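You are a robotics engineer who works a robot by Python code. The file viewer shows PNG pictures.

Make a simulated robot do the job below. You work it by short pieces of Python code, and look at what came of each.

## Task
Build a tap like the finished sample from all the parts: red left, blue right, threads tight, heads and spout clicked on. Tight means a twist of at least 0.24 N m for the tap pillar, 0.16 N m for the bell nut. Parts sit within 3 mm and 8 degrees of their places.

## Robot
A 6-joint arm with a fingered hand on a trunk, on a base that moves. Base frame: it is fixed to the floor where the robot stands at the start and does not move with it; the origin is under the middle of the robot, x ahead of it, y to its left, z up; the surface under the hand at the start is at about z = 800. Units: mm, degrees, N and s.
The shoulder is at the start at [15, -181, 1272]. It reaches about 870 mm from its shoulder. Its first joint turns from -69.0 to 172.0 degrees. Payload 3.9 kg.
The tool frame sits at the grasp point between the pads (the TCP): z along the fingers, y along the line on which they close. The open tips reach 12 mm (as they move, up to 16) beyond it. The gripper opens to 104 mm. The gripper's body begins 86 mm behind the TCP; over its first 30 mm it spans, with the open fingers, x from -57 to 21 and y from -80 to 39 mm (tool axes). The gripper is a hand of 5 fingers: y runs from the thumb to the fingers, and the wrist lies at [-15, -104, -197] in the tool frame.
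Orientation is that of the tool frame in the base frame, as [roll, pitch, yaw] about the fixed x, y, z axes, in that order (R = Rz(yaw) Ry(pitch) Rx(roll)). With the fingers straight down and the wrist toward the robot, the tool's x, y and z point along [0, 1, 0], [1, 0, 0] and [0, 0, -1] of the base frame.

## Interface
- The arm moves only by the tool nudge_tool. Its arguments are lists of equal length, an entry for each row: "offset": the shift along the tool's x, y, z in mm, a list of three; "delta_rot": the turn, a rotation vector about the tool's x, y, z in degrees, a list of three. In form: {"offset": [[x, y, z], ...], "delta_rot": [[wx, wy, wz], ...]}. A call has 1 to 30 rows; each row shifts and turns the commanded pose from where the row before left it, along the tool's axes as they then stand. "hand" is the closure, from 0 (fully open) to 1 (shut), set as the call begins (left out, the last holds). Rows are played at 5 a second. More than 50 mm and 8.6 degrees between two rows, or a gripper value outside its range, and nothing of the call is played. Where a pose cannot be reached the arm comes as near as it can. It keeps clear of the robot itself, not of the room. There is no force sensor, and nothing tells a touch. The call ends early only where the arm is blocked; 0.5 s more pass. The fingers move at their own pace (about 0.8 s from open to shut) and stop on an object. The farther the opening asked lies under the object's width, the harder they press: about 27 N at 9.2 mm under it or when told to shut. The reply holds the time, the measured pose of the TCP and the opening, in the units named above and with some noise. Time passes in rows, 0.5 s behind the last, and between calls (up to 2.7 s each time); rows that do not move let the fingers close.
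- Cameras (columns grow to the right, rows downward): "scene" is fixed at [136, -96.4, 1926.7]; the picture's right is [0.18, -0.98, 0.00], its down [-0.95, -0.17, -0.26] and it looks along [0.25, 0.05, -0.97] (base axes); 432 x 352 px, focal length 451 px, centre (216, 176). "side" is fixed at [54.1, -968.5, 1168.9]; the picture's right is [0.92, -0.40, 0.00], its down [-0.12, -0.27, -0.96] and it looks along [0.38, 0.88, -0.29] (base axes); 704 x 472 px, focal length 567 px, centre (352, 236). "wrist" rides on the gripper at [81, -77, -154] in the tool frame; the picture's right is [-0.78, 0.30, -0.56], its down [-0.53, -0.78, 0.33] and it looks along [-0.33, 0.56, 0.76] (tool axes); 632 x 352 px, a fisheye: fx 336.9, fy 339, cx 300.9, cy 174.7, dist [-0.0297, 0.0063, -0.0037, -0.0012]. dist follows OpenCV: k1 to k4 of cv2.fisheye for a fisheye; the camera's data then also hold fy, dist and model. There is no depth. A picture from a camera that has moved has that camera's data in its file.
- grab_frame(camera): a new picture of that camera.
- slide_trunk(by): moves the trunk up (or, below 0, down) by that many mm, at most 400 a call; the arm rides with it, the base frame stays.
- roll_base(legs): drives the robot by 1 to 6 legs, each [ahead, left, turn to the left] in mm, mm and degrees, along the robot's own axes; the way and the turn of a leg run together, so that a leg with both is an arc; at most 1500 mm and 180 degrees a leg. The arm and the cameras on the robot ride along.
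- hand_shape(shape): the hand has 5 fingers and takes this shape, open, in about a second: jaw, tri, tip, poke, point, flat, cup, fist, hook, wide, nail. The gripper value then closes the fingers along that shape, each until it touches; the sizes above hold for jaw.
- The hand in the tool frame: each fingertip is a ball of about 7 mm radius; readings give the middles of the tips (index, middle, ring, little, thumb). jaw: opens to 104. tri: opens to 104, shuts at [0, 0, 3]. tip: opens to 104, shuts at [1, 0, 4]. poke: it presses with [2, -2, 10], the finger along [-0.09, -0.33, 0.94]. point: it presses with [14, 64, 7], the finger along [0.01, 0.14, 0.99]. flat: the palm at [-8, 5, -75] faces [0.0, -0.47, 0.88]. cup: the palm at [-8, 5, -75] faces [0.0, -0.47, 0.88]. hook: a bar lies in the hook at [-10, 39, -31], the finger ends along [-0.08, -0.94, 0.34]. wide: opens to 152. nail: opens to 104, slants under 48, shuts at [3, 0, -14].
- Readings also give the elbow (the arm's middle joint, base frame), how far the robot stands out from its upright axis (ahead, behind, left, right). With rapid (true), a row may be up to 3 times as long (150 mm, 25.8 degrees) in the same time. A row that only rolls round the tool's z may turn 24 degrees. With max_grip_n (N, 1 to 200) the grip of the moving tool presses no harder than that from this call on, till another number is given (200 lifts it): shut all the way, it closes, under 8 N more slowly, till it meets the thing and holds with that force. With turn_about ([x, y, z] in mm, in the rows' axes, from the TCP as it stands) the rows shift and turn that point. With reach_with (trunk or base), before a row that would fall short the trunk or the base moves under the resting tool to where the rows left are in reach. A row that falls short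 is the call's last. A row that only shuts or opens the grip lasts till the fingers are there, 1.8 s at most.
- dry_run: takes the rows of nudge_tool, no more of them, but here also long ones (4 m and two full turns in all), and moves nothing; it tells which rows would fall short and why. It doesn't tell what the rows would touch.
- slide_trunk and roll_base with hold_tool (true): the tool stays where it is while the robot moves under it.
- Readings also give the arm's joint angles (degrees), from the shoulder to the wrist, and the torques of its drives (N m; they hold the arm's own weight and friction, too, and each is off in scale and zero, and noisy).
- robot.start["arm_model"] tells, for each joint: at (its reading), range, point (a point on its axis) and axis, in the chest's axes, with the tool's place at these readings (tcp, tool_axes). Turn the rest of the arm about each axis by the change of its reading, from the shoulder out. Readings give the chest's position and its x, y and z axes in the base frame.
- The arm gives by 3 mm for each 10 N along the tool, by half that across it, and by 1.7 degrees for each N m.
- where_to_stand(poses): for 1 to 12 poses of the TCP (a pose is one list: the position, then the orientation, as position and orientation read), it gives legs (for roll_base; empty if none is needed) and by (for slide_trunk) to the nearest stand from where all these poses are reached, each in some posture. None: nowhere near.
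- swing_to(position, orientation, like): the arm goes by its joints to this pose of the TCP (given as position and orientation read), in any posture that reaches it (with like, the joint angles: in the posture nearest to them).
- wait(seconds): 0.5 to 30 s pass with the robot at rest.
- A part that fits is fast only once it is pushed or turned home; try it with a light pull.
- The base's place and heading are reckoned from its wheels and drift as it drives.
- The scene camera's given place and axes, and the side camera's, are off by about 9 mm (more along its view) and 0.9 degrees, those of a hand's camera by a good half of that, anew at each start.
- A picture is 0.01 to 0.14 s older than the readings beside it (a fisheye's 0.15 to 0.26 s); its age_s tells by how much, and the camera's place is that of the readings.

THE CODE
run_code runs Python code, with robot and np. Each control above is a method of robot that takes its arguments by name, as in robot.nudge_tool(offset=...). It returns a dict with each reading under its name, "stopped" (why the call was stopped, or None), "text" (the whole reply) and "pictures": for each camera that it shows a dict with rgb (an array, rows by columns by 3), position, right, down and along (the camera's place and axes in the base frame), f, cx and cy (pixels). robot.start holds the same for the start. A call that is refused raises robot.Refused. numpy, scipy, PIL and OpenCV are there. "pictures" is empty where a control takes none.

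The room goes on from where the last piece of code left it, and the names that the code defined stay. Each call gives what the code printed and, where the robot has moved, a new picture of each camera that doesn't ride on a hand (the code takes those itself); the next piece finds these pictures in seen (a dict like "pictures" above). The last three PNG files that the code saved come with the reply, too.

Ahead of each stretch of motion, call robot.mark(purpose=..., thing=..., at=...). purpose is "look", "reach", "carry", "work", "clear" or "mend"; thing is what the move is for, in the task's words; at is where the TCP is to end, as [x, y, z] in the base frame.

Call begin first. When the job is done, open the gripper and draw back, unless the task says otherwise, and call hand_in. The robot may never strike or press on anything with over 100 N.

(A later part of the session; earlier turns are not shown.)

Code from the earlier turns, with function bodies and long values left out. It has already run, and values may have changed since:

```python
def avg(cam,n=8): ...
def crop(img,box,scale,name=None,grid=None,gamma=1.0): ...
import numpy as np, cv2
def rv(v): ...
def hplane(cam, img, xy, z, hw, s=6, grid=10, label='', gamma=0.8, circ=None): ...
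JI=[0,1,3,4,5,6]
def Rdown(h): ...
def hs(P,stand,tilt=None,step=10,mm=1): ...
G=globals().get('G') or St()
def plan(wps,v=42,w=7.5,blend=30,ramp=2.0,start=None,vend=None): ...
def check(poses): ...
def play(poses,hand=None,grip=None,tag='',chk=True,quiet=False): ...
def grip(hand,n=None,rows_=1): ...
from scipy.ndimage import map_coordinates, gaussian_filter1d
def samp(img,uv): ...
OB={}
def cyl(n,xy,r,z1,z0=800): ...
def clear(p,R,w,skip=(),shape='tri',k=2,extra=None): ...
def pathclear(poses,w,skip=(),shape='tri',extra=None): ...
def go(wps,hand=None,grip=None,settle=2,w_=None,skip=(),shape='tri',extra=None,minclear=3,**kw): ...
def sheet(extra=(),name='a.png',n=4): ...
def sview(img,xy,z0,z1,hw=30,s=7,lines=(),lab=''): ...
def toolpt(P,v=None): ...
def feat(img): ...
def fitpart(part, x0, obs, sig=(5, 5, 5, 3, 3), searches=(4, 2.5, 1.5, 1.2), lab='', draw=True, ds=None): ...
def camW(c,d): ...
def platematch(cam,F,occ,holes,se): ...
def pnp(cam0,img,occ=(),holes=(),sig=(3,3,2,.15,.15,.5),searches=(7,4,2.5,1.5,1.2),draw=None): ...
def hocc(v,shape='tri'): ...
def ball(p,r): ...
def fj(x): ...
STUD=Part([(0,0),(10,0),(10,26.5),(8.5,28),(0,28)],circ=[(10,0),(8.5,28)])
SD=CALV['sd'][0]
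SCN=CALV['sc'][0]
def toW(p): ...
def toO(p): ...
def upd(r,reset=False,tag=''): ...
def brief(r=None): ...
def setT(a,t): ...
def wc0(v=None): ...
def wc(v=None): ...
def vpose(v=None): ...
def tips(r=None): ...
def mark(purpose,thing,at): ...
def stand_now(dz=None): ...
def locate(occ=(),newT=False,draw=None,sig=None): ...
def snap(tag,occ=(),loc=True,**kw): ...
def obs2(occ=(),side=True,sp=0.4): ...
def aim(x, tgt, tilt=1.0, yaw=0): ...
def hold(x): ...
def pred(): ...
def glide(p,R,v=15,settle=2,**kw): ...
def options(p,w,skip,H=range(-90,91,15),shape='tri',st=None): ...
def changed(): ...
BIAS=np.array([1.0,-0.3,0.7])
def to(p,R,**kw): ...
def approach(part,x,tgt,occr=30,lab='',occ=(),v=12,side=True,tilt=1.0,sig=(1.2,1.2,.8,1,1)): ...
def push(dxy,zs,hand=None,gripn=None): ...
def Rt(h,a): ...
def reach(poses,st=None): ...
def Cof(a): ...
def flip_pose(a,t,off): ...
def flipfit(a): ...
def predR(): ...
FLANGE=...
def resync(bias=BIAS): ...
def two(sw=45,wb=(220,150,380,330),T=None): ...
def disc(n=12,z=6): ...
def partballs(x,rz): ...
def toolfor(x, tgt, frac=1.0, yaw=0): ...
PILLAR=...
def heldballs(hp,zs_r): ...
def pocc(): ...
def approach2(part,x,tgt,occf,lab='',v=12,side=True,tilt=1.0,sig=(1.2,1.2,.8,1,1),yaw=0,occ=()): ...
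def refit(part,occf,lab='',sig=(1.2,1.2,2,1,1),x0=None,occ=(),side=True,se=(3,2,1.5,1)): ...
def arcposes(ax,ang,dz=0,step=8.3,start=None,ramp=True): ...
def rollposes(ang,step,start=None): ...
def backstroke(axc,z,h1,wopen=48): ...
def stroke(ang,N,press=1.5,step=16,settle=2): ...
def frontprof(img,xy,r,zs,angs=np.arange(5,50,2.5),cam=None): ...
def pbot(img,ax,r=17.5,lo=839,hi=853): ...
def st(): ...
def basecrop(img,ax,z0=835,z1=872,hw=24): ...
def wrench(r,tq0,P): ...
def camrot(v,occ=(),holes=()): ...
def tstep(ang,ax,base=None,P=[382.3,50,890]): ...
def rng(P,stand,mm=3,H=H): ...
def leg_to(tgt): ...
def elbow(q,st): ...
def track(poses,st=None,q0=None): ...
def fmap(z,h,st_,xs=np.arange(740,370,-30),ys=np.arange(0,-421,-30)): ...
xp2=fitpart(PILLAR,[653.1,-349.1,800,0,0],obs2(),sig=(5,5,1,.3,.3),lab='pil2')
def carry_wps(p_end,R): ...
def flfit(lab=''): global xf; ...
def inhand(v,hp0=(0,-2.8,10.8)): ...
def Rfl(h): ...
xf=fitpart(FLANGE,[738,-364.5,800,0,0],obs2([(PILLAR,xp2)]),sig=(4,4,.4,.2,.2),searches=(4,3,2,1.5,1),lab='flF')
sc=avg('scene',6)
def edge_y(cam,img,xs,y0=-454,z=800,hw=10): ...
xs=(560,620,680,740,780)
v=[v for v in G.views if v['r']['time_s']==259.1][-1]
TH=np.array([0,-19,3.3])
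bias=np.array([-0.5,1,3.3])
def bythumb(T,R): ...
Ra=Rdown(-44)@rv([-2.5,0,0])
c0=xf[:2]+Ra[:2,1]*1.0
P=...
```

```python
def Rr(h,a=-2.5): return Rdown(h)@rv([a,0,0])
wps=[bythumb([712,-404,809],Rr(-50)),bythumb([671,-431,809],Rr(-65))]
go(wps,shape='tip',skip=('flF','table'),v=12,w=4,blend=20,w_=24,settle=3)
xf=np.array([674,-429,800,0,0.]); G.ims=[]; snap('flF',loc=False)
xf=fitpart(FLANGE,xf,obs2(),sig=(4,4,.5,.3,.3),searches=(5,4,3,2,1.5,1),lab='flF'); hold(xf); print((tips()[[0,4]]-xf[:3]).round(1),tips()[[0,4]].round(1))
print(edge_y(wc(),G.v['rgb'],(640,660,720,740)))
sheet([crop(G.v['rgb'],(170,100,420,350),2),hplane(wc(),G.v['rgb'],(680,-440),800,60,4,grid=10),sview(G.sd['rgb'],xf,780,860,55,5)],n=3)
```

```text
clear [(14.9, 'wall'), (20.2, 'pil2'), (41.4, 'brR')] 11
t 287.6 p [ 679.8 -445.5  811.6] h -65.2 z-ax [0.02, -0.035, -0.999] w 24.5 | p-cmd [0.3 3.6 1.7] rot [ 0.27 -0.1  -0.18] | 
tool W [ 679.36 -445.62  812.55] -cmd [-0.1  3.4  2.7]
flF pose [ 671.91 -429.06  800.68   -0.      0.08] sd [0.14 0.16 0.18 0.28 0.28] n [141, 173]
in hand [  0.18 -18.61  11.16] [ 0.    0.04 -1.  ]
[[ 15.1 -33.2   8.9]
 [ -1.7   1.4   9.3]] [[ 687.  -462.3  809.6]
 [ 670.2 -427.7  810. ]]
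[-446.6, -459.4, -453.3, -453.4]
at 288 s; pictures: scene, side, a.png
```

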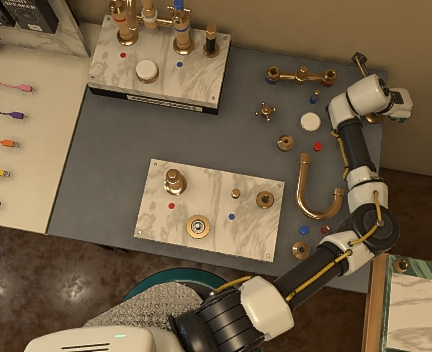

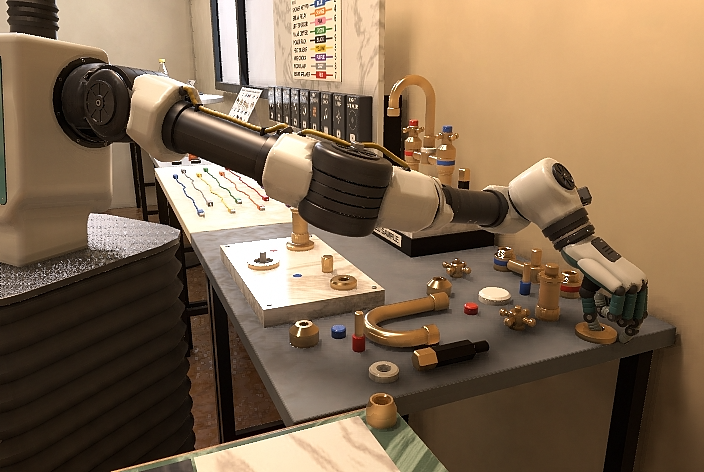

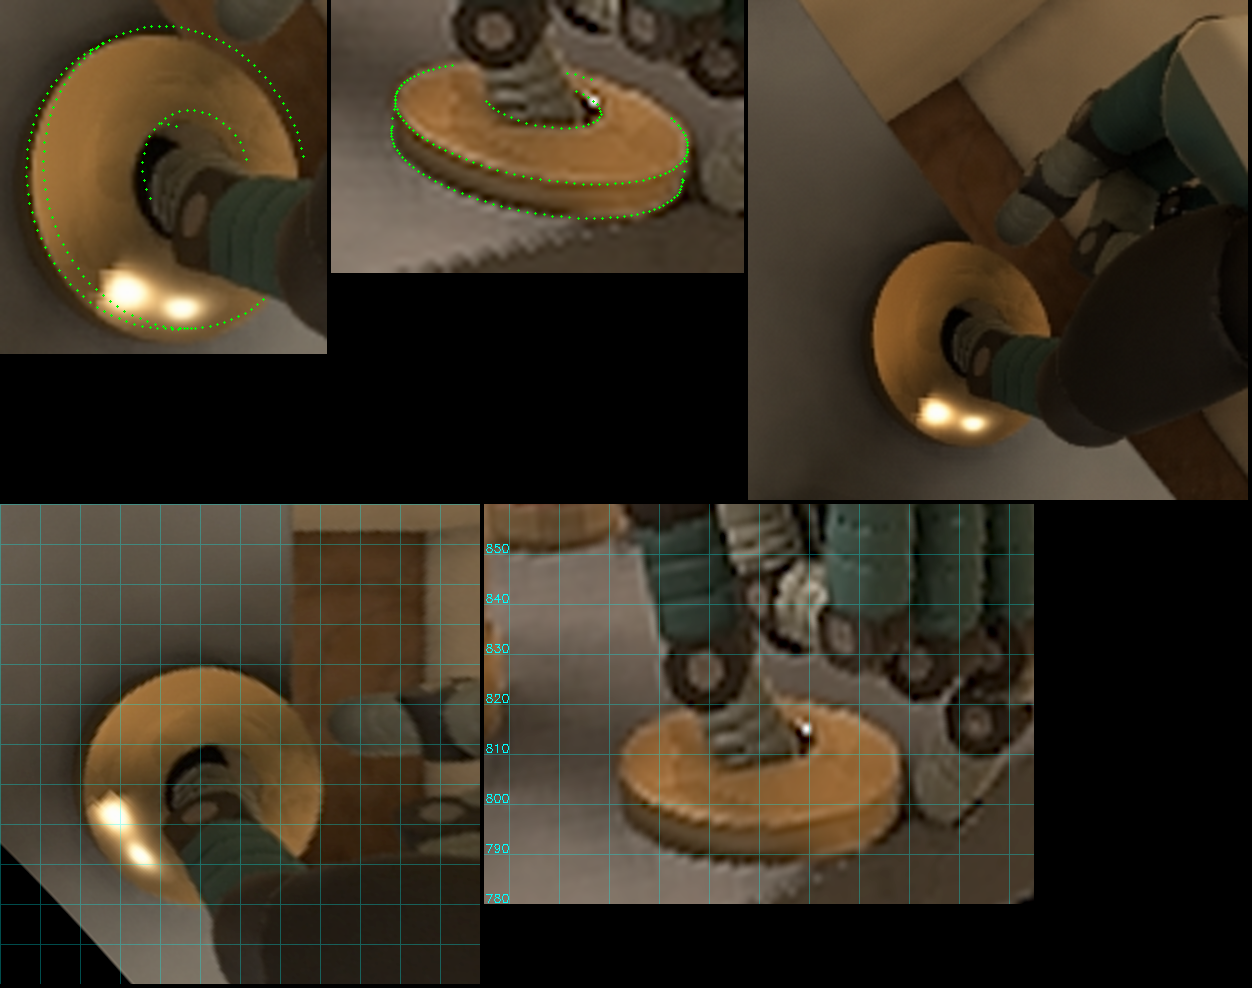

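```python
G.ims=[]; xf=fitpart(FLANGE,[673,-426.5,800,0,0],obs2(side=False),sig=(4,4,.2,.2,.2),searches=(3,2,1.5,1),lab='flF')
bias=np.array([-0.1,2.8,2.9]); TH=np.array([0.3,-20,3.1])
Rb=Rr(-65,7); T=np.r_[xf[0]+1.5,-435,807.6]
P=plan([bythumb(T,Rb)],v=4,w=3.5); play(P+[P[-1]]*2)
snap('flF',loc=False); xf=fitpart(FLANGE,[xf[0],-430.5,800,0,0],obs2(),sig=(4,4,.3,.3,.3),searches=(4,3,2,1.5,1),lab='flF'); hold(xf); print((tips()[[0,4]]-xf[:3]).round(1),tips()[[0,4]].round(1))
sheet([crop(G.v['rgb'],(170,100,420,350),2),sview(G.sd['rgb'],xf,780,860,55,5)],n=3)
```

```text
flF pose [ 671.63 -425.87  800.1    -0.02    0.  ] sd [0.13 0.13 0.19 0.2  0.2 ] n [168]
t 289.5 p [ 680.8 -454.8  808.4] h -65.1 z-ax [-0.053, 0.11, -0.993] w 21.6 | p-cmd [-0.7  1.5  3. ] rot [-0.04  0.09 -0.08] | 
tool W [ 680.28 -454.06  807.71] -cmd [-1.2  2.2  2.4]
flF pose [ 671.44 -432.4   800.04   -0.01    0.06] sd [0.12 0.11 0.18 0.27 0.28] n [164, 127]
in hand [  1.1  -22.25  10.47] [-0.   -0.12 -0.99]
[[ 16.2 -37.6   1.8]
 [  0.7  -3.9   7.3]] [[ 687.7 -470.   801.8]
 [ 672.2 -436.3  807.3]]
at 290 s; pictures: scene, side, a.png
```

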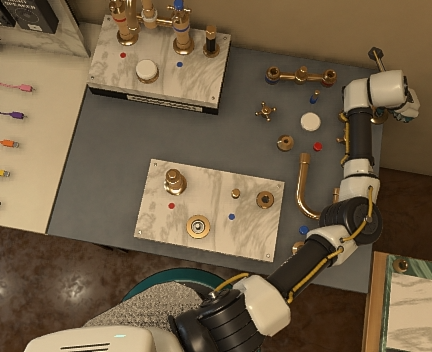

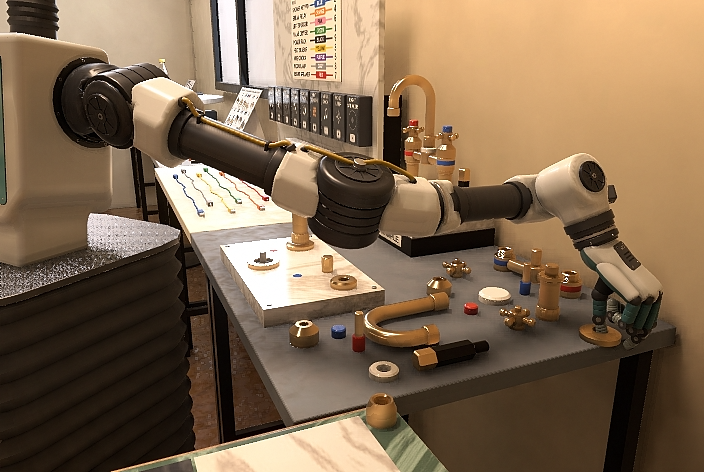

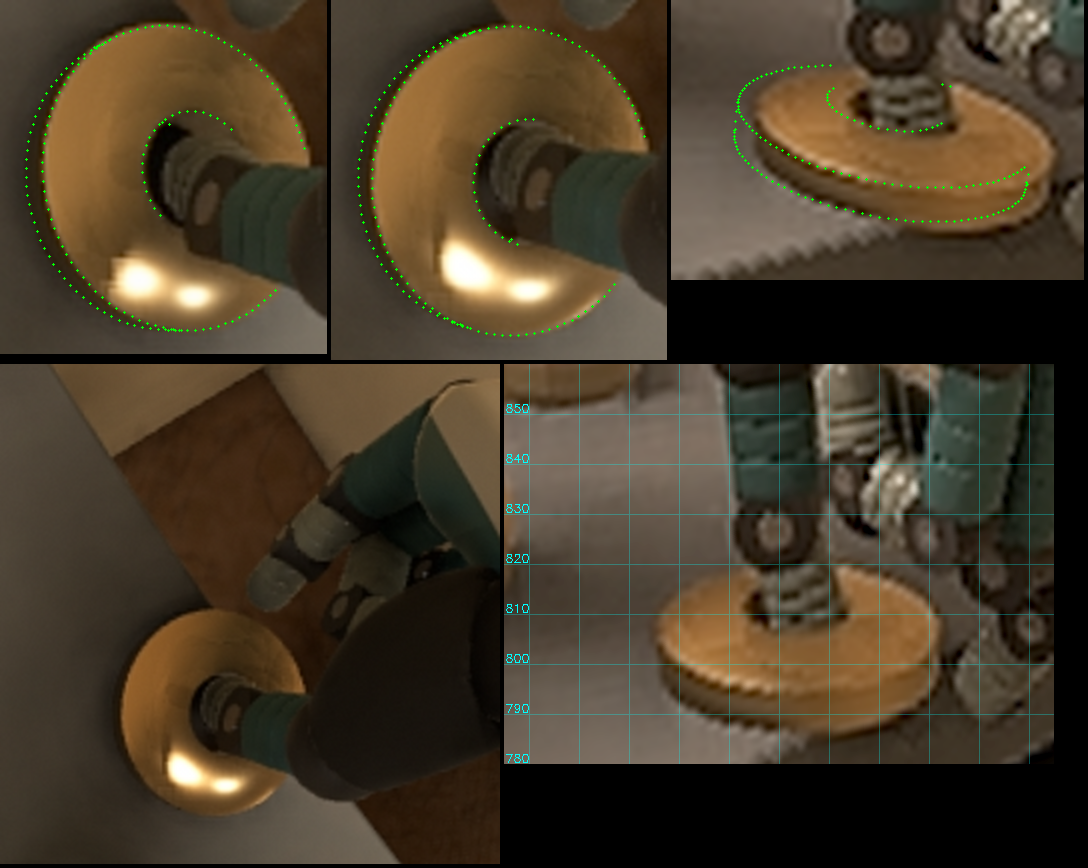

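```python
grip(1.0,9); print(G.r['fingertips'][::4])
snap('flF',loc=False); G.ims=[]; xf=fitpart(FLANGE,xf+[1,-2,0,0,0],obs2(side=False),sig=(4,4,.5,2,2),searches=(4,3,2,1.5,1),lab='pinched'); hold(xf)
assert 7<G.r['width']<16
play([(G.pc+[0,0,3],G.Rc),(G.pc+[0,1,8],G.Rc),(G.pc+[0,1,8],G.Rc)],chk=False); print(G.r['fingertips'][::4])
snap('flF',loc=False); xf=fitpart(FLANGE,pred(),obs2(side=False),sig=(3,3,3,4,4),searches=(4,3,2,1.5,1),lab='lifted'); hold(xf)
sheet([crop(G.v['rgb'],(170,100,420,350),2),sview(G.sd['rgb'],xf,780,860,55,5)],n=3)
```

```text
t 291.2 p [ 681.  -454.9  808.3] h -65.1 z-ax [-0.052, 0.108, -0.993] w 12.2 | p-cmd [-0.5  1.3  2.9] rot [-0.13  0.05 -0.08] | 
[[0.6, 9.6, 4.5], [-0.1, -15.5, 3.0]]
tool W [ 680.46 -454.    807.91] -cmd [-1.   2.3  2.6]
pinched pose [ 671.18 -433.94  800.48   -0.74    0.28] sd [0.19 0.19 0.39 0.76 0.79] n [167]
in hand [  0.03 -21.03  10.07] [ 0.01 -0.13 -0.99]
t 292.0 p [ 682.3 -452.8  817.6] h -65.2 z-ax [-0.054, 0.108, -0.993] w 12.2 | p-cmd [0.8 2.4 4.2] rot [-0.17  0.14 -0.18] | 
[[0.6, 9.6, 4.5], [-0.1, -15.5, 3.0]]
tool W [ 682.39 -453.34  817.22] -cmd [0.9 1.9 3.9]
lifted pose [ 673.59 -433.43  810.42   -0.16    0.86] sd [0.25 0.25 0.56 0.76 0.87] n [165]
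in hand [  0.39 -20.77   9.38] [ 0.01 -0.12 -0.99]
at 292 s; pictures: scene, side, a.png
```

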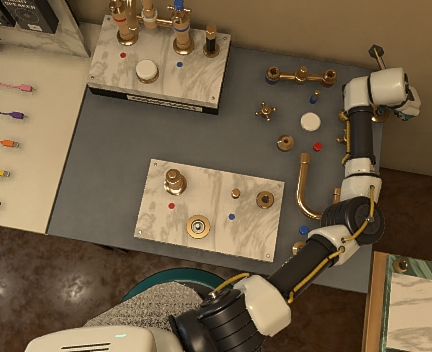

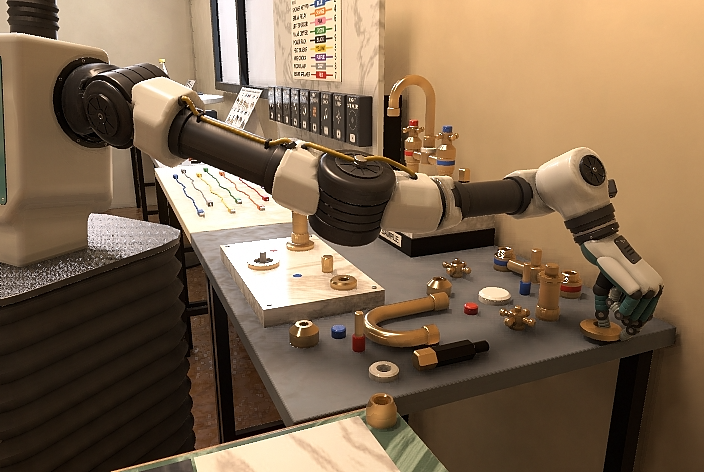

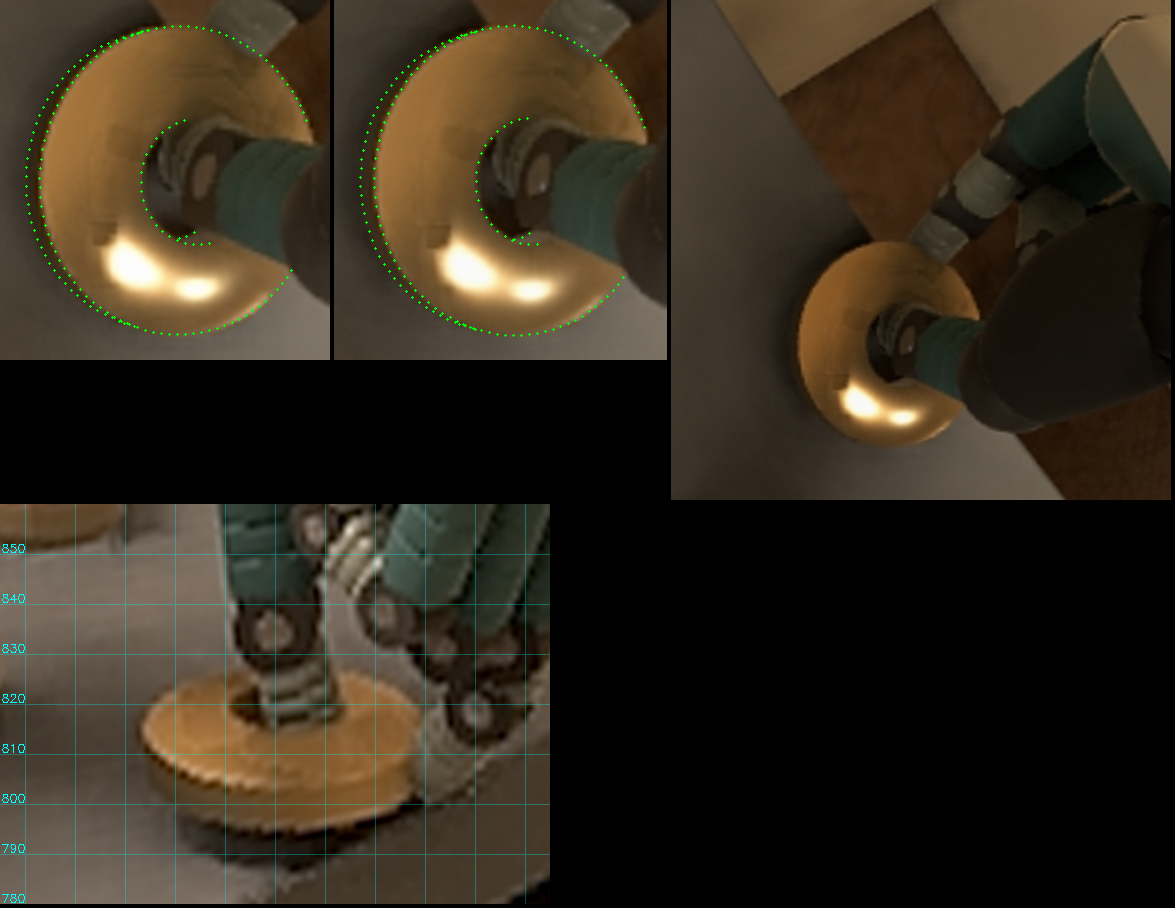

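```python
EXF=[[G.hp[0]+24*np.cos(a),G.hp[1]+24*np.sin(a),G.hp[2]-4+0.12*(-24*np.sin(a)),4.5] for a in np.arange(12)*np.pi/6]
OB.pop('flF',None)
w1=[(np.array([688,-425,838.]),Rr(-55,7))]
P1=plan(w1,v=15); print(check(P1),pathclear(P1,12,('table',),'tip',EXF))
by=150; st2=stand_now(-147.4+by/0.97); s2=(w1[0][0]+[0,0,by],w1[0][1])
q2=track(P1)[-1]; q0=np.zeros(7); q0[JI]=q2[:6]
for he in (-10,-20,-30):
    Re=Rr(he,7); pe=np.array([382.3,-100,876])-Re@G.hp-[1,0,3]
    w2=[(np.array([712,-320,935.]),Rr(-40,7)),(np.array([645,-200,900.]),Rr(-30,7)),(np.array([520,-115,895.]),Rr(he,7)),(pe+[15,0,5],Re),(pe,Re)]
    P2=plan(w2,v=35,blend=45,start=s2); t=track(P2+[(pe-[0,0,18],Re)],st2,q0); print(he,len(P2),t[:,-2].max().round(1),t[:,-1].round(0))
```

```text
None [(16.4, 'pil2'), (48.0, 'head2'), (52.5, 'wall')]
-10 17 0.0 [14. 16. 20. 23. 25. 26. 28. 30. 29. 28. 27. 26. 24. 22. 16. 13. 13. 15.]
-20 18 0.0 [14. 16. 19. 23. 25. 26. 27. 29. 29. 27. 25. 22. 20. 18. 16. 15. 14. 14. 17.]
-30 18 0.0 [14. 16. 19. 23. 25. 26. 27. 29. 29. 26. 22. 18. 15. 12. 11. 10.  9. 10. 13.]
at 292 s; pictures: scene, side
```

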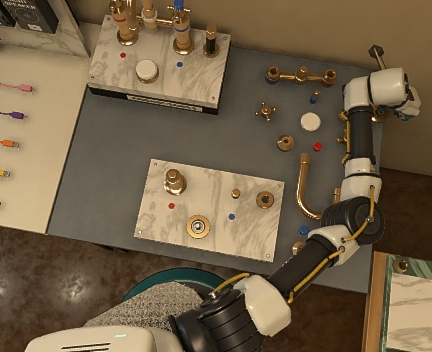

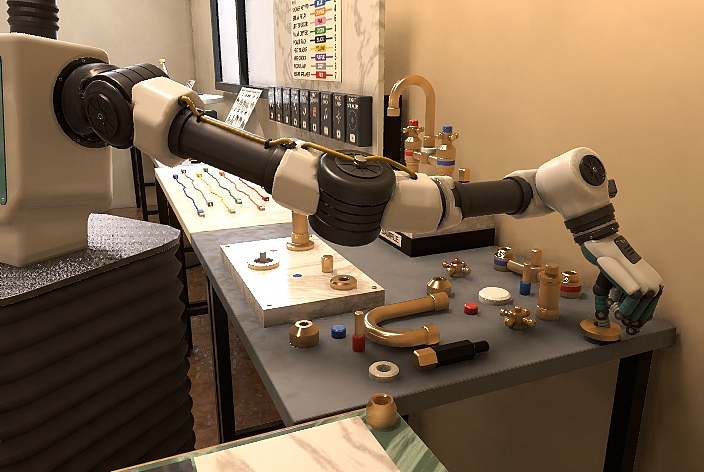

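```python
def slide(by,hold=False):
    c0=G.r['chest position'][2]; p0=G.p.copy()
    r=robot.slide_trunk(by=by,hold_tool=True) if hold else robot.slide_trunk(by=by)
    upd(r,tag='slide')
    if not hold: G.pc=G.pc+[0,0,by if abs(G.p[2]-p0[2]-by)<8 else G.p[2]-p0[2]]
    brief(); print('dz',round(stand_now()[3],1)); return r
mark('carry','second flange onto the right stud',[402,-107,868])
play(P1,chk=False); slide(150)
snap('flF',loc=False); G.ims=[]; xf=fitpart(FLANGE,pred(),obs2(side=False),sig=(3,3,3,4,4),searches=(4,3,2,1.5,1),lab='up'); hold(xf)
sheet([crop(G.v['rgb'],(170,100,420,350),2)],n=3)
```

```text
t 294.2 p [ 688.1 -423.8  840. ] h -55.1 z-ax [-0.076, 0.102, -0.992] w 12.1 | p-cmd [0.1 1.2 2. ] rot [ 0.13  0.34 -0.08] | 
t 296.7 p [ 686.9 -424.3  988.8] h -55.0 z-ax [-0.068, 0.095, -0.993] w 12.1 | p-cmd [-1.1  0.7  0.8] rot [-0.3  -0.09  0.02] | 
dz 8.2
tool W [ 686.69 -423.96  990.82] -cmd [-1.3  1.   2.8]
up pose [ 674.71 -405.95  984.2    -0.1     0.93] sd [0.21 0.28 0.58 0.78 0.86] n [167]
in hand [  0.49 -20.68   9.14] [ 0.01 -0.11 -0.99]
at 297 s; pictures: scene, side, a.png
```

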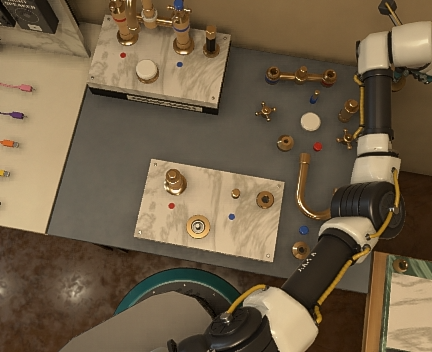

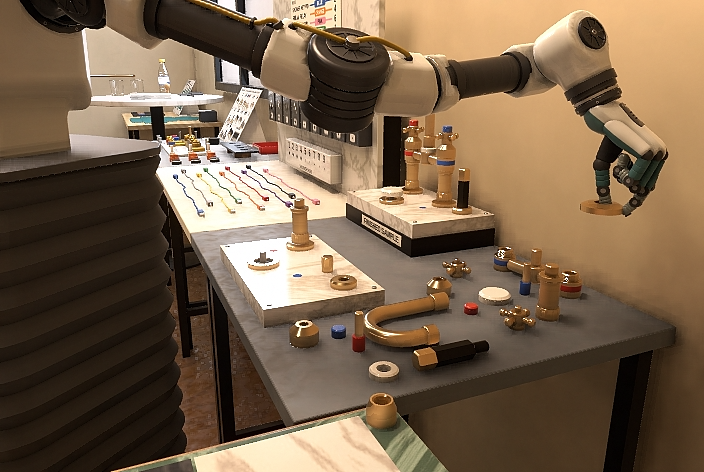

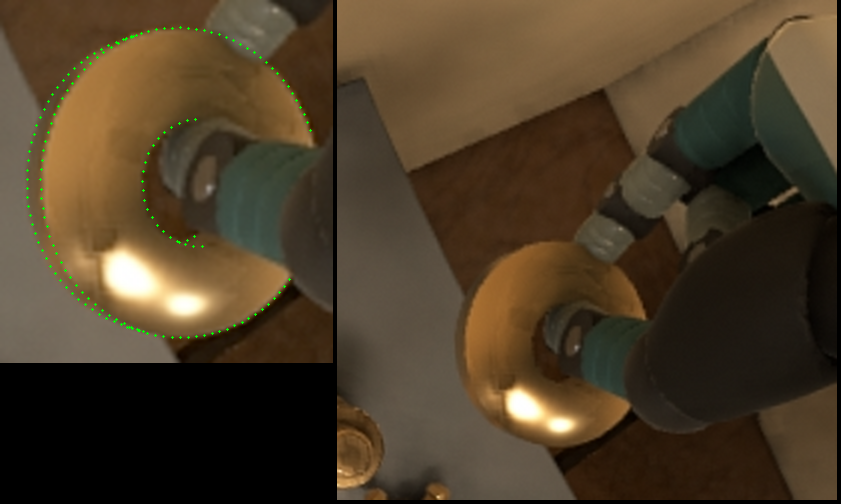

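```python
he=-18; Re=Rr(he,7); pe=np.array([382.3,-100,874])-Re@G.hp-[0.5,0.5,2]
w2=[(np.array([708,-320,935.]),Rr(-40,7)),(np.array([645,-200,900.]),Rr(-30,7)),(np.array([520,-115,895.]),Rr(he,7)),(pe+[15,0,5],Re),(pe,Re)]
go(w2,v=38,blend=45,shape='tip',extra=EXF,w_=12,settle=3)
def focc(): return [ball(pred()[:3]+[0,0,6],34)]
G.ims=[]; xf=refit(FLANGE,focc,sig=(2,2,2,2,2))
print(STUD.prof); xs_=fitpart(STUD,[382.3,-100,830,0,0],obs2([(FLANGE,xf)]),sig=(2,2,.3,.1,.1),searches=(2,1.5,1),lab='stud')
sheet([crop(G.v['rgb'],(170,130,400,350),2),sview(G.sd['rgb'],(382.3,-100),825,900,45,5)],n=3)
```

```text
clear [(10.8, 'studR'), (35.4, 'plate'), (39.0, 'holder')] 16
t 301.4 p [ 403.2 -106.2  880. ] h -18.1 z-ax [-0.119, 0.033, -0.992] w 12.3 | p-cmd [0.9 1.5 1.4] rot [-0.25  0.19 -0.08] | 
locate d [-1.52 -2.34 -0.48 -0.08  0.04  0.01] n 88 e 0.12 sd [0.37 0.38 0.22]
tool W [ 401.33 -107.09  880.75] -cmd [-0.9  0.6  2.2]
pred [ 380.87 -100.    874.21   -0.73    0.92]
 pose [381.3  -99.85 873.55   0.27   1.99] sd [0.1  0.2  0.25 0.62 0.55] n [166, 167]
in hand [  0.77 -20.24   9.75] [ 0.   -0.09 -1.  ]
[[ 0.   0. ]
 [10.   0. ]
 [10.  26.5]
 [ 8.5 28. ]
 [ 0.  28. ]]
stud pose [ 382.31 -100.16  830.02    0.      0.  ] sd [0.37 0.51 0.25 0.1  0.1 ] n [2, 86]
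at 301 s; pictures: scene, side, a.png
```

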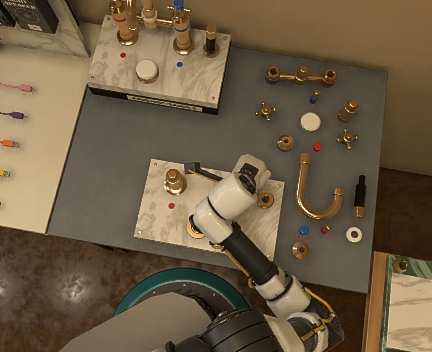

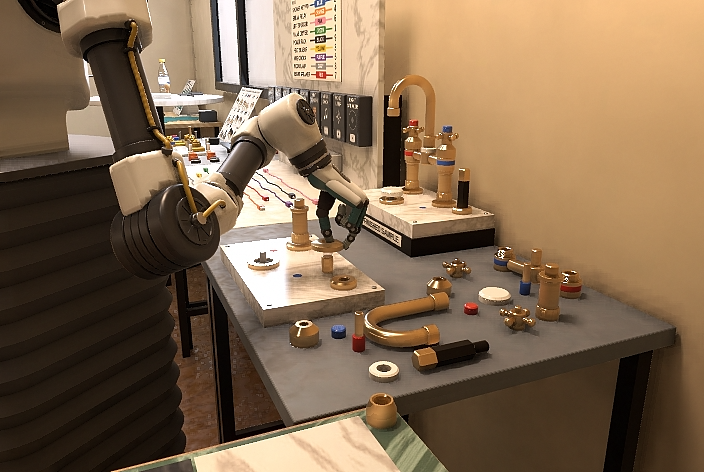

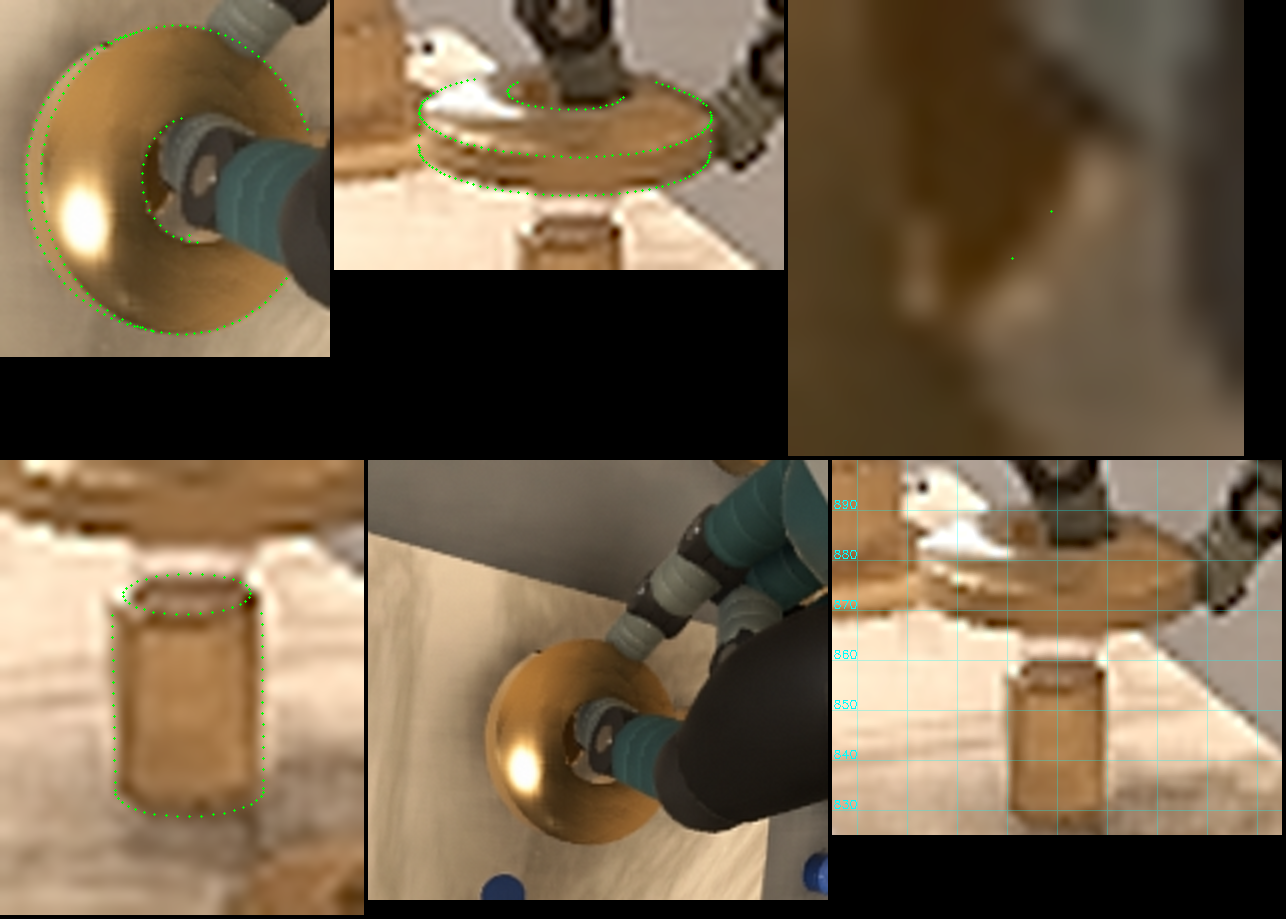

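```python
xf=approach2(FLANGE,xf,[382.3,-100,859.2],focc,'fl',tilt=0.8,v=10)
sheet([crop(G.v['rgb'],(170,130,400,350),2),sview(G.sd['rgb'],(382.3,-100),825,900,45,5)],n=4)
```

```text
t 302.9 p [ 402.1 -105.9  868.8] h -17.8 z-ax [-0.086, 0.035, -0.996] w 12.3 | p-cmd [-1.   1.9  4. ] rot [ 0.07 -0.15  0.12] | 
locate d [ 0.08 -0.82 -0.1  -0.02 -0.01  0.01] n 62 e 0.11 sd [0.36 0.36 0.31]
tool W [ 403.69 -105.9   867.12] -cmd [0.7 1.9 2.3]
pred [383.9  -98.63 859.31   0.4    0.18]
fl pose [383.87 -98.58 859.42   0.5    0.18] sd [0.1  0.17 0.21 0.51 0.49] n [164, 173]
in hand [  0.8  -20.3    9.64] [-0.   -0.09 -1.  ]
at 303 s; pictures: scene, side, a.png
```

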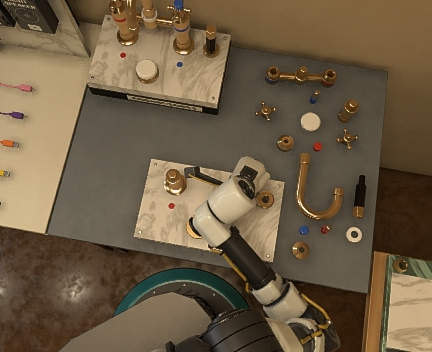

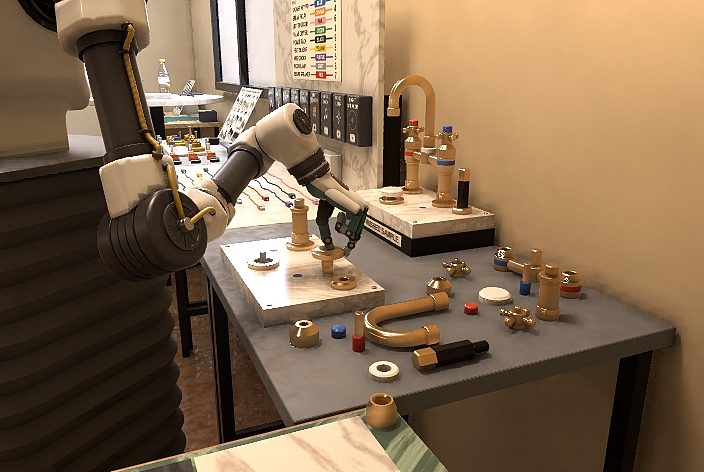

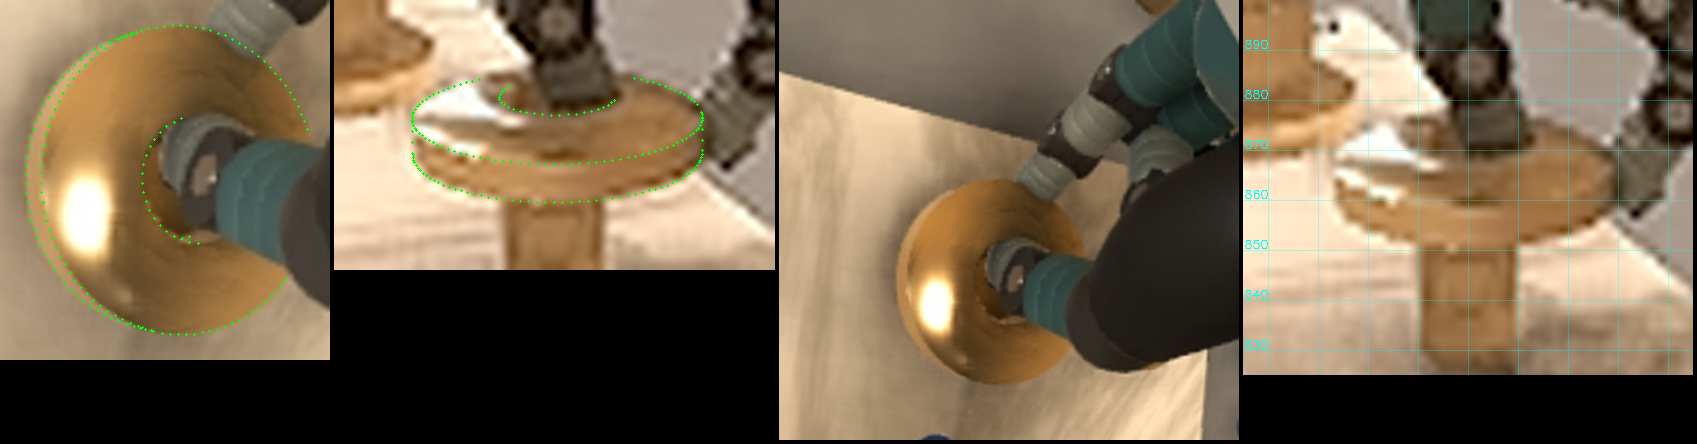

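```python
p0=G.pc.copy(); play([(p0+[-1.5,-1.4,0],G.Rc),(p0+[-1.5,-1.4,0],G.Rc),(p0+[-1.5,-1.4,-2.2],G.Rc),(p0+[-1.5,-1.4,-2.2],G.Rc),(p0+[-1.5,-1.4,-2.2],G.Rc)],chk=False)
xf=refit(FLANGE,focc,sig=(1.5,1.5,1.5,1,1))
sheet([crop(G.v['rgb'],(170,130,400,350),2),sview(G.sd['rgb'],(382.3,-100),825,900,45,5)],n=4)
```

```text
t 304.1 p [ 402.8 -106.8  867.9] h -17.8 z-ax [-0.086, 0.035, -0.996] w 12.2 | p-cmd [1.3 2.4 5.3] rot [ 0.07 -0.15  0.12] | 
locate d [ 0.04 -0.17 -0.39 -0.02 -0.   -0.01] n 63 e 0.12 sd [0.36 0.37 0.26]
tool W [ 402.53 -107.    866.36] -cmd [1.  2.2 3.8]
pred [382.69 -99.69 858.69   0.59   0.23]
 pose [ 382.53 -100.51  858.8     0.62    0.55] sd [0.11 0.18 0.23 0.54 0.5 ] n [161, 176]
in hand [ -0.03 -20.21   9.52] [ 0.   -0.08 -1.  ]
at 304 s; pictures: scene, side, a.png
```

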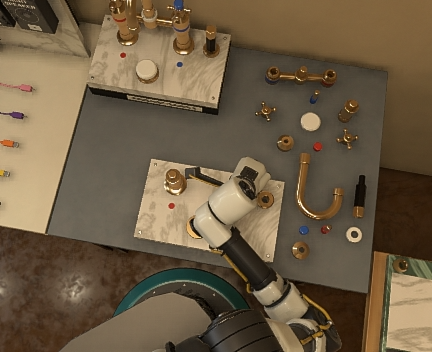

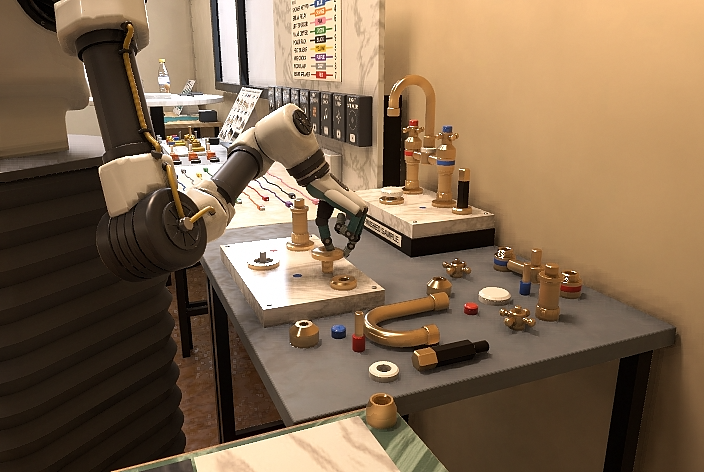

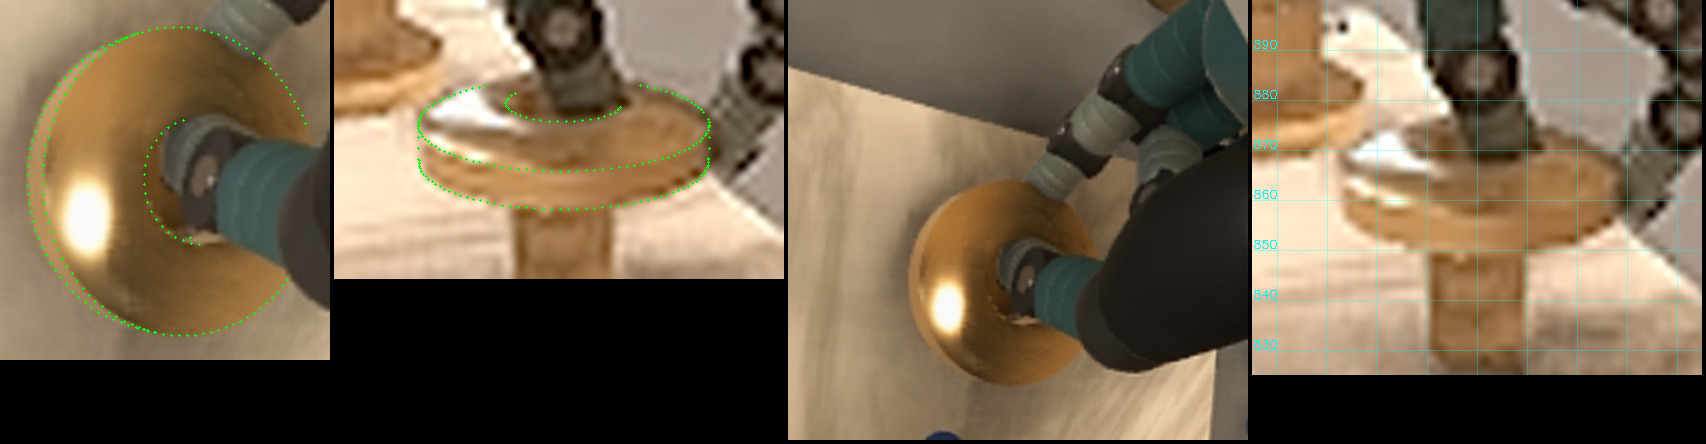

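```python
grip(1-21/104)
snap('fl',[ball([382.3,-100,842],36)]); G.ims=[]
xf=fitpart(FLANGE,[382.3,-100,830,0,0],obs2(),sig=(2,2,4,4,4),searches=(4,3,2,1.5,1),lab='seated')
sheet([crop(G.v['rgb'],(170,130,400,350),2),sview(G.sd['rgb'],(382.3,-100),820,900,45,5)],n=4)
```

```text
t 305.5 p [ 403.  -106.8  867.6] h -17.8 z-ax [-0.087, 0.036, -0.996] w 18.6 | p-cmd [1.5 2.4 5. ] rot [ 0.1  -0.06  0.12] | 
locate d [ 0.15 -0.2  -0.71 -0.03  0.   -0.01] n 62 e 0.10 sd [0.36 0.36 0.26]
tool W [ 402.8  -106.99  865.76] -cmd [1.3 2.2 3.2]
seated pose [382.06 -99.77 829.87  -1.09  -0.21] sd [0.11 0.18 0.24 0.69 0.63] n [182, 195]
at 305 s; pictures: scene, side, a.png
```

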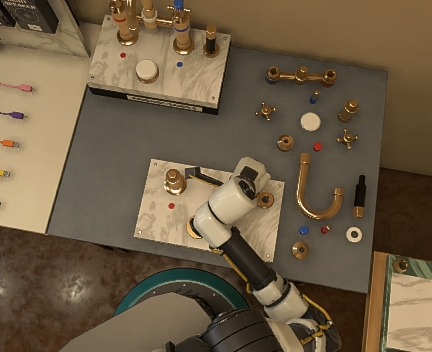

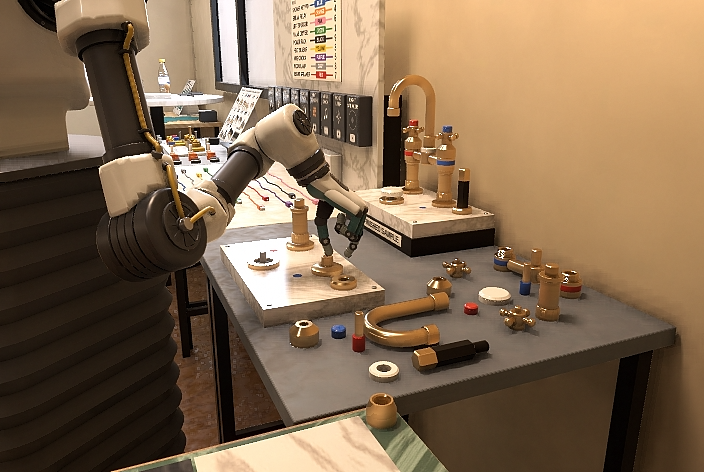

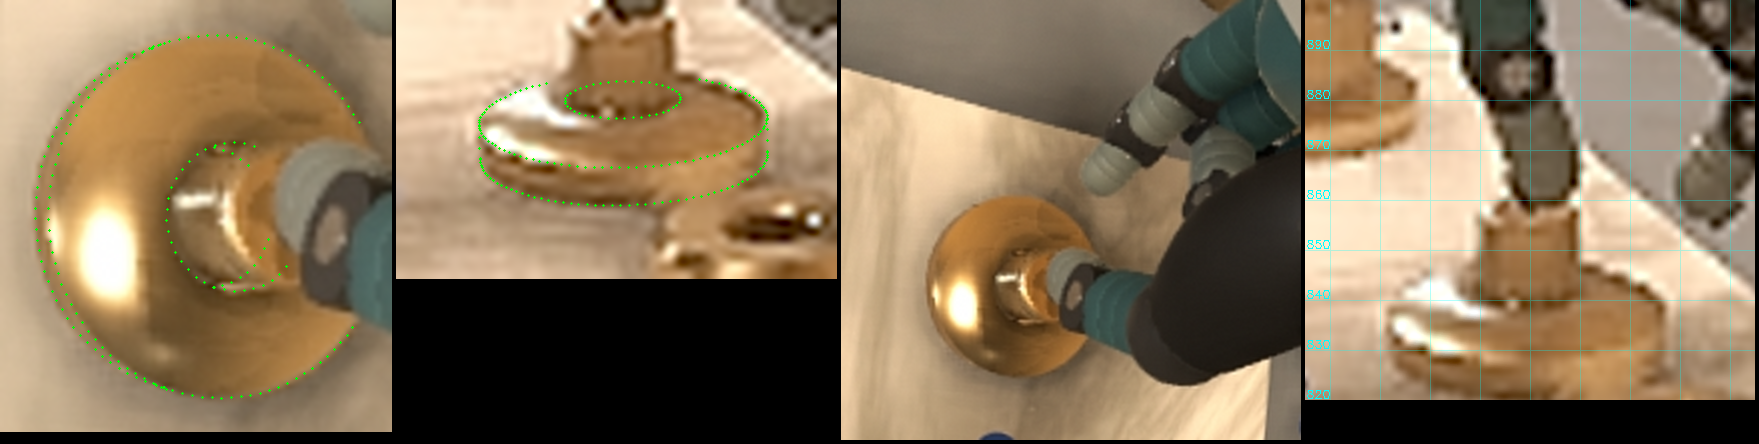

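```python
mark('clear','flange on the right stud',G.pc+[0,0,65]); slide(65)
cyl('fl2',(382.3,-100),28,842); G.fixed.append(ball([382.3,-100,838],31))
for z in (905,935):
    M=[fmap(z,h,stand_now()) for h in (-30,0,30,60,90,120)]; print(z)
    for x,row in zip(np.arange(740,370,-30),zip(*M)): print(x,' | '.join(row))
print(hs((652,-351,851),stand_now()),hs((382.3,-100,893),stand_now(),step=5),hs((382.3,-100,928),stand_now(),step=5))
```

```text
t 306.9 p [ 401.3 -107.6  928.9] h -17.9 z-ax [-0.09, 0.035, -0.995] w 20.0 | p-cmd [-0.2  1.6  1.3] rot [0.04 0.07 0.02] | 
dz 75.4
905
740 ....ooooooo.... | oo+######+..... | ..ooo.......... | ............... | ............... | ...............
710 o+###########+. | #############.. | ##########..... | ............... | ............... | ...............
680 ############### | ############### | ############o.. | #######o....... | ............... | ...............
650 ############### | ############### | ##############. | ##########..... | ............... | ...............
620 ############### | ############+oo | ##########+++++ | ############... | ########....... | ...............
590 ############+o. | ##########o.... | ########+oo.... | #########++++#. | ##########+.... | o++#+o.........
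560 ###########.... | #########...... | #######+o...... | #######+oooooo+ | ############o.. | #########o.....
530 ##########..... | ########....... | #######........ | ######ooo....oo | ########+++++#. | ############...
500 #########...... | #######o....... | ######......... | #####o......... | ######+ooooooo+ | #############+.
470 +########...... | #######........ | #####+......... | #####o......... | #####+oo.....oo | ########++ooo+#
440 ++#######...... | #######........ | #####.......... | ####o.......... | ####+o......... | ######+oooooooo
410 oo+#####....... | o+#####........ | #####.......... | ####........... | ####o.......... | #####+oo......o
380 ooo+####....... | oo+####........ | #####.......... | ####........... | ###+........... | ####+o.........
935
740 ..oo+######o... | +##########o... | o+#####o....... | ............... | ............... | ...............
710 +############## | ##############. | ###########.... | .ooo........... | ............... | ...............
680 ############### | ############### | #############.. | ########+...... | ............... | ...............
650 ############### | ############++o | ###########+++# | ###########.... | +###+.......... | ...............
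620 ############+o. | ##########o.... | ########+oooooo | #############.. | #########...... | ...............
590 ##########+.... | ########+...... | #######+....... | #######+ooooo+o | ###########o... | #######o.......
560 #########+..... | #######+....... | ######o........ | ######ooo...ooo | #########+++#.. | ##########+....
530 #########...... | #######........ | #####+......... | #####o......... | ######+ooooooo+ | #############..
500 ########....... | ######......... | #####.......... | ####o.......... | #####+oo.....oo | ########++++++.
470 ########....... | ######......... | ####+.......... | ####........... | ####oo......... | ######+oooooooo
440 ++######....... | ######......... | ####........... | ###o........... | ###+........... | #####+oo......o
410 oo+#####....... | o#####......... | ####........... | ###............ | ###............ | ####+o.........
380 ooo+####....... | oo####......... | ####........... | ###............ | ##+............ | ####o..........
[(-70, 30)] [(-70, 160)] [(-65, 40), (115, 160)]
at 307 s; pictures: scene, side
```

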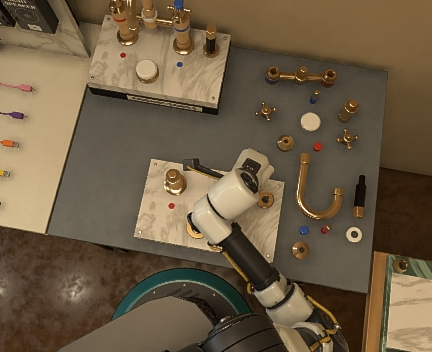

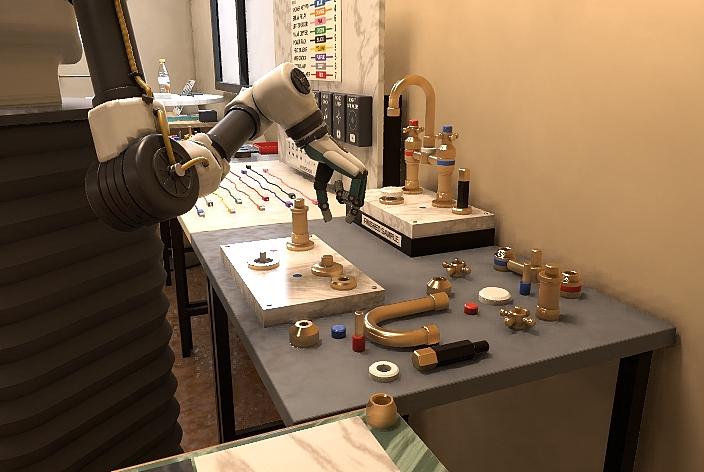

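```python
x,y,h,dz=stand_now()
for st_,z in (((x,y,h,dz),896),((x-30,y-10,h,dz),896),((x-20,y-20,h-3,dz),896)):
    ps=[((382.3,-100,z),Rdown(a)) for a in range(150,-81,-15)]; q0=reach(ps[:1],st_)[1][0]; t=track(ps,st_,q0)
    print(np.round(st_),z); print(np.c_[range(150,-81,-15),t].round(0).T)
```

```text
[-60. -10.  38.  75.] 896
[[ 150.  135.  120.  105.   90.   75.   60.   45.   30.   15.    0.  -15.  -30.  -45.  -60.  -75.]
 [  -2.   -9.  -17.  -27.  -37.  -45.  -44.  -41.  -36.  -31.  -26.  -21.  -16.  -12.   -7.   -2.]
 [  45.   52.   59.   67.   74.   73.   63.   51.   39.   27.   17.    9.    4.    2.    1.    1.]
 [ 104.  107.  111.  116.  120.  123.  125.  126.  128.  128.  126.  123.  119.  115.  110.  106.]
 [  83.   88.   91.   90.   79.   51.   31.   18.    8.   -2.  -13.  -23.  -30.  -35.  -37.  -36.]
 [-103.  -88.  -70.  -51.  -32.  -25.  -31.  -43.  -55.  -65.  -74.  -81.  -89.  -97. -106. -115.]
 [ -95.  -84.  -72.  -57.  -35.   -1.   21.   32.   39.   44.   50.   58.   67.   77.   88.  101.]
 [   0.    0.    0.    0.    0.    0.    0.    0.    0.    0.    0.    0.    0.    0.    0.    0.]
 [  12.   23.   16.    8.    1.    2.   12.   18.   16.   16.   16.   10.    6.    5.    5.    0.]]
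[-90. -20.  38.  75.] 896
[[ 150.  135.  120.  105.   90.   75.   60.   45.   30.   15.    0.  -15.  -30.  -45.  -60.  -75.]
 [   5.   -1.   -8.  -16.  -25.  -31.  -34.  -33.  -29.  -25.  -21.  -16.  -11.   -6.   -2.    3.]
 [  40.   46.   53.   58.   63.   63.   57.   48.   38.   27.   18.   11.    7.    4.    3.    3.]
 [  96.  100.  105.  110.  115.  119.  121.  123.  124.  124.  122.  119.  115.  110.  105.  100.]
 [  78.   84.   87.   87.   80.   62.   41.   25.   12.    1.  -10.  -20.  -28.  -33.  -35.  -34.]
 [-109.  -95.  -79.  -63.  -47.  -38.  -39.  -47.  -57.  -67.  -75.  -82.  -90.  -98. -106. -115.]
 [ -98.  -86.  -73.  -59.  -41.  -16.    8.   24.   34.   42.   49.   57.   67.   77.   89.  101.]
 [   0.    0.    0.    0.    0.    0.    0.    0.    0.    0.    0.    0.    0.    0.    0.    0.]
 [   6.   20.   22.   17.   12.   12.   18.   21.   20.   20.   19.   13.    9.    8.    8.    0.]]
[-80. -30.  35.  75.] 896
[[ 150.  135.  120.  105.   90.   75.   60.   45.   30.   15.    0.  -15.  -30.  -45.  -60.  -75.]
 [   9.    4.   -3.  -10.  -17.  -22.  -25.  -25.  -23.  -20.  -16.  -13.   -9.   -4.    0.    5.]
 [  33.   39.   44.   48.   51.   50.   45.   37.   27.   18.    9.    3.   -1.   -3.   -3.   -3.]
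 [  96.  100.  105.  110.  115.  119.  122.  124.  124.  123.  121.  117.  113.  108.  103.   98.]
 [  72.   77.   80.   79.   72.   59.   42.   26.   12.   -2.  -14.  -25.  -34.  -39.  -41.  -40.]
 [-114. -101.  -87.  -73.  -61.  -53.  -53.  -57.  -64.  -70.  -75.  -81.  -87.  -95. -103. -112.]
 [ -98.  -85.  -72.  -58.  -42.  -22.   -3.   12.   22.   31.   40.   50.   61.   73.   85.   98.]
 [   0.    0.    0.    0.    0.    0.    0.    0.    0.    0.    0.    0.    0.    0.    0.    0.]
 [   1.   14.   28.   27.   24.   25.   22.   20.   20.   18.   11.    6.    3.    2.    3.    3.]]
at 307 s; pictures: none, as the robot has not moved
```

```python
pg=np.r_[xp2[:2],848]; Rg=Rdown(-20)
wps=[(np.array([560,-150,922.]),Rg),(np.array([645,-280,908.]),Rg),(pg+[0,0,56]-BIAS,Rg)]
print(track(plan(wps,blend=50))[:,-1].round(0))
mark('reach','second tap pillar',pg)
go(wps,shape='tip',blend=50)
r=robot.hand_shape(shape='tri'); upd(r); G.shape='tri'
snap('pil2',loc=False); G.ims=[]
xp2=fitpart(PILLAR,xp2,obs2(),sig=(4,4,1,.3,.3),lab='pil2'); print(toolpt(xp2[:3]+[0,0,44.5]).round(1))
sheet([crop(G.v['rgb'],(0,0,632,352),1)],n=3)
```

```text
[18. 22. 26. 30. 34. 34. 30. 26. 24. 21. 18. 17.]
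clear [(6.8, 'pil2'), (47.7, 'cartB'), (59.4, 'studR')] 12
t 310.4 p [ 648.9 -347.8  905.1] h -19.9 z-ax [-0.006, -0.002, -1.0] w 20.1 | p-cmd [-2.   2.6  1.8] rot [-0.09  0.35  0.12] | 
tool W [ 648.75 -347.53  905.94] -cmd [-2.1  2.8  2.6]
pil2 pose [ 652.7  -350.12  799.9    -0.39    0.1 ] sd [0.19 0.24 0.2  0.21 0.18] n [243, 273]
[-1.   4.8 61.5]
at 311 s; pictures: scene, side, a.png
```

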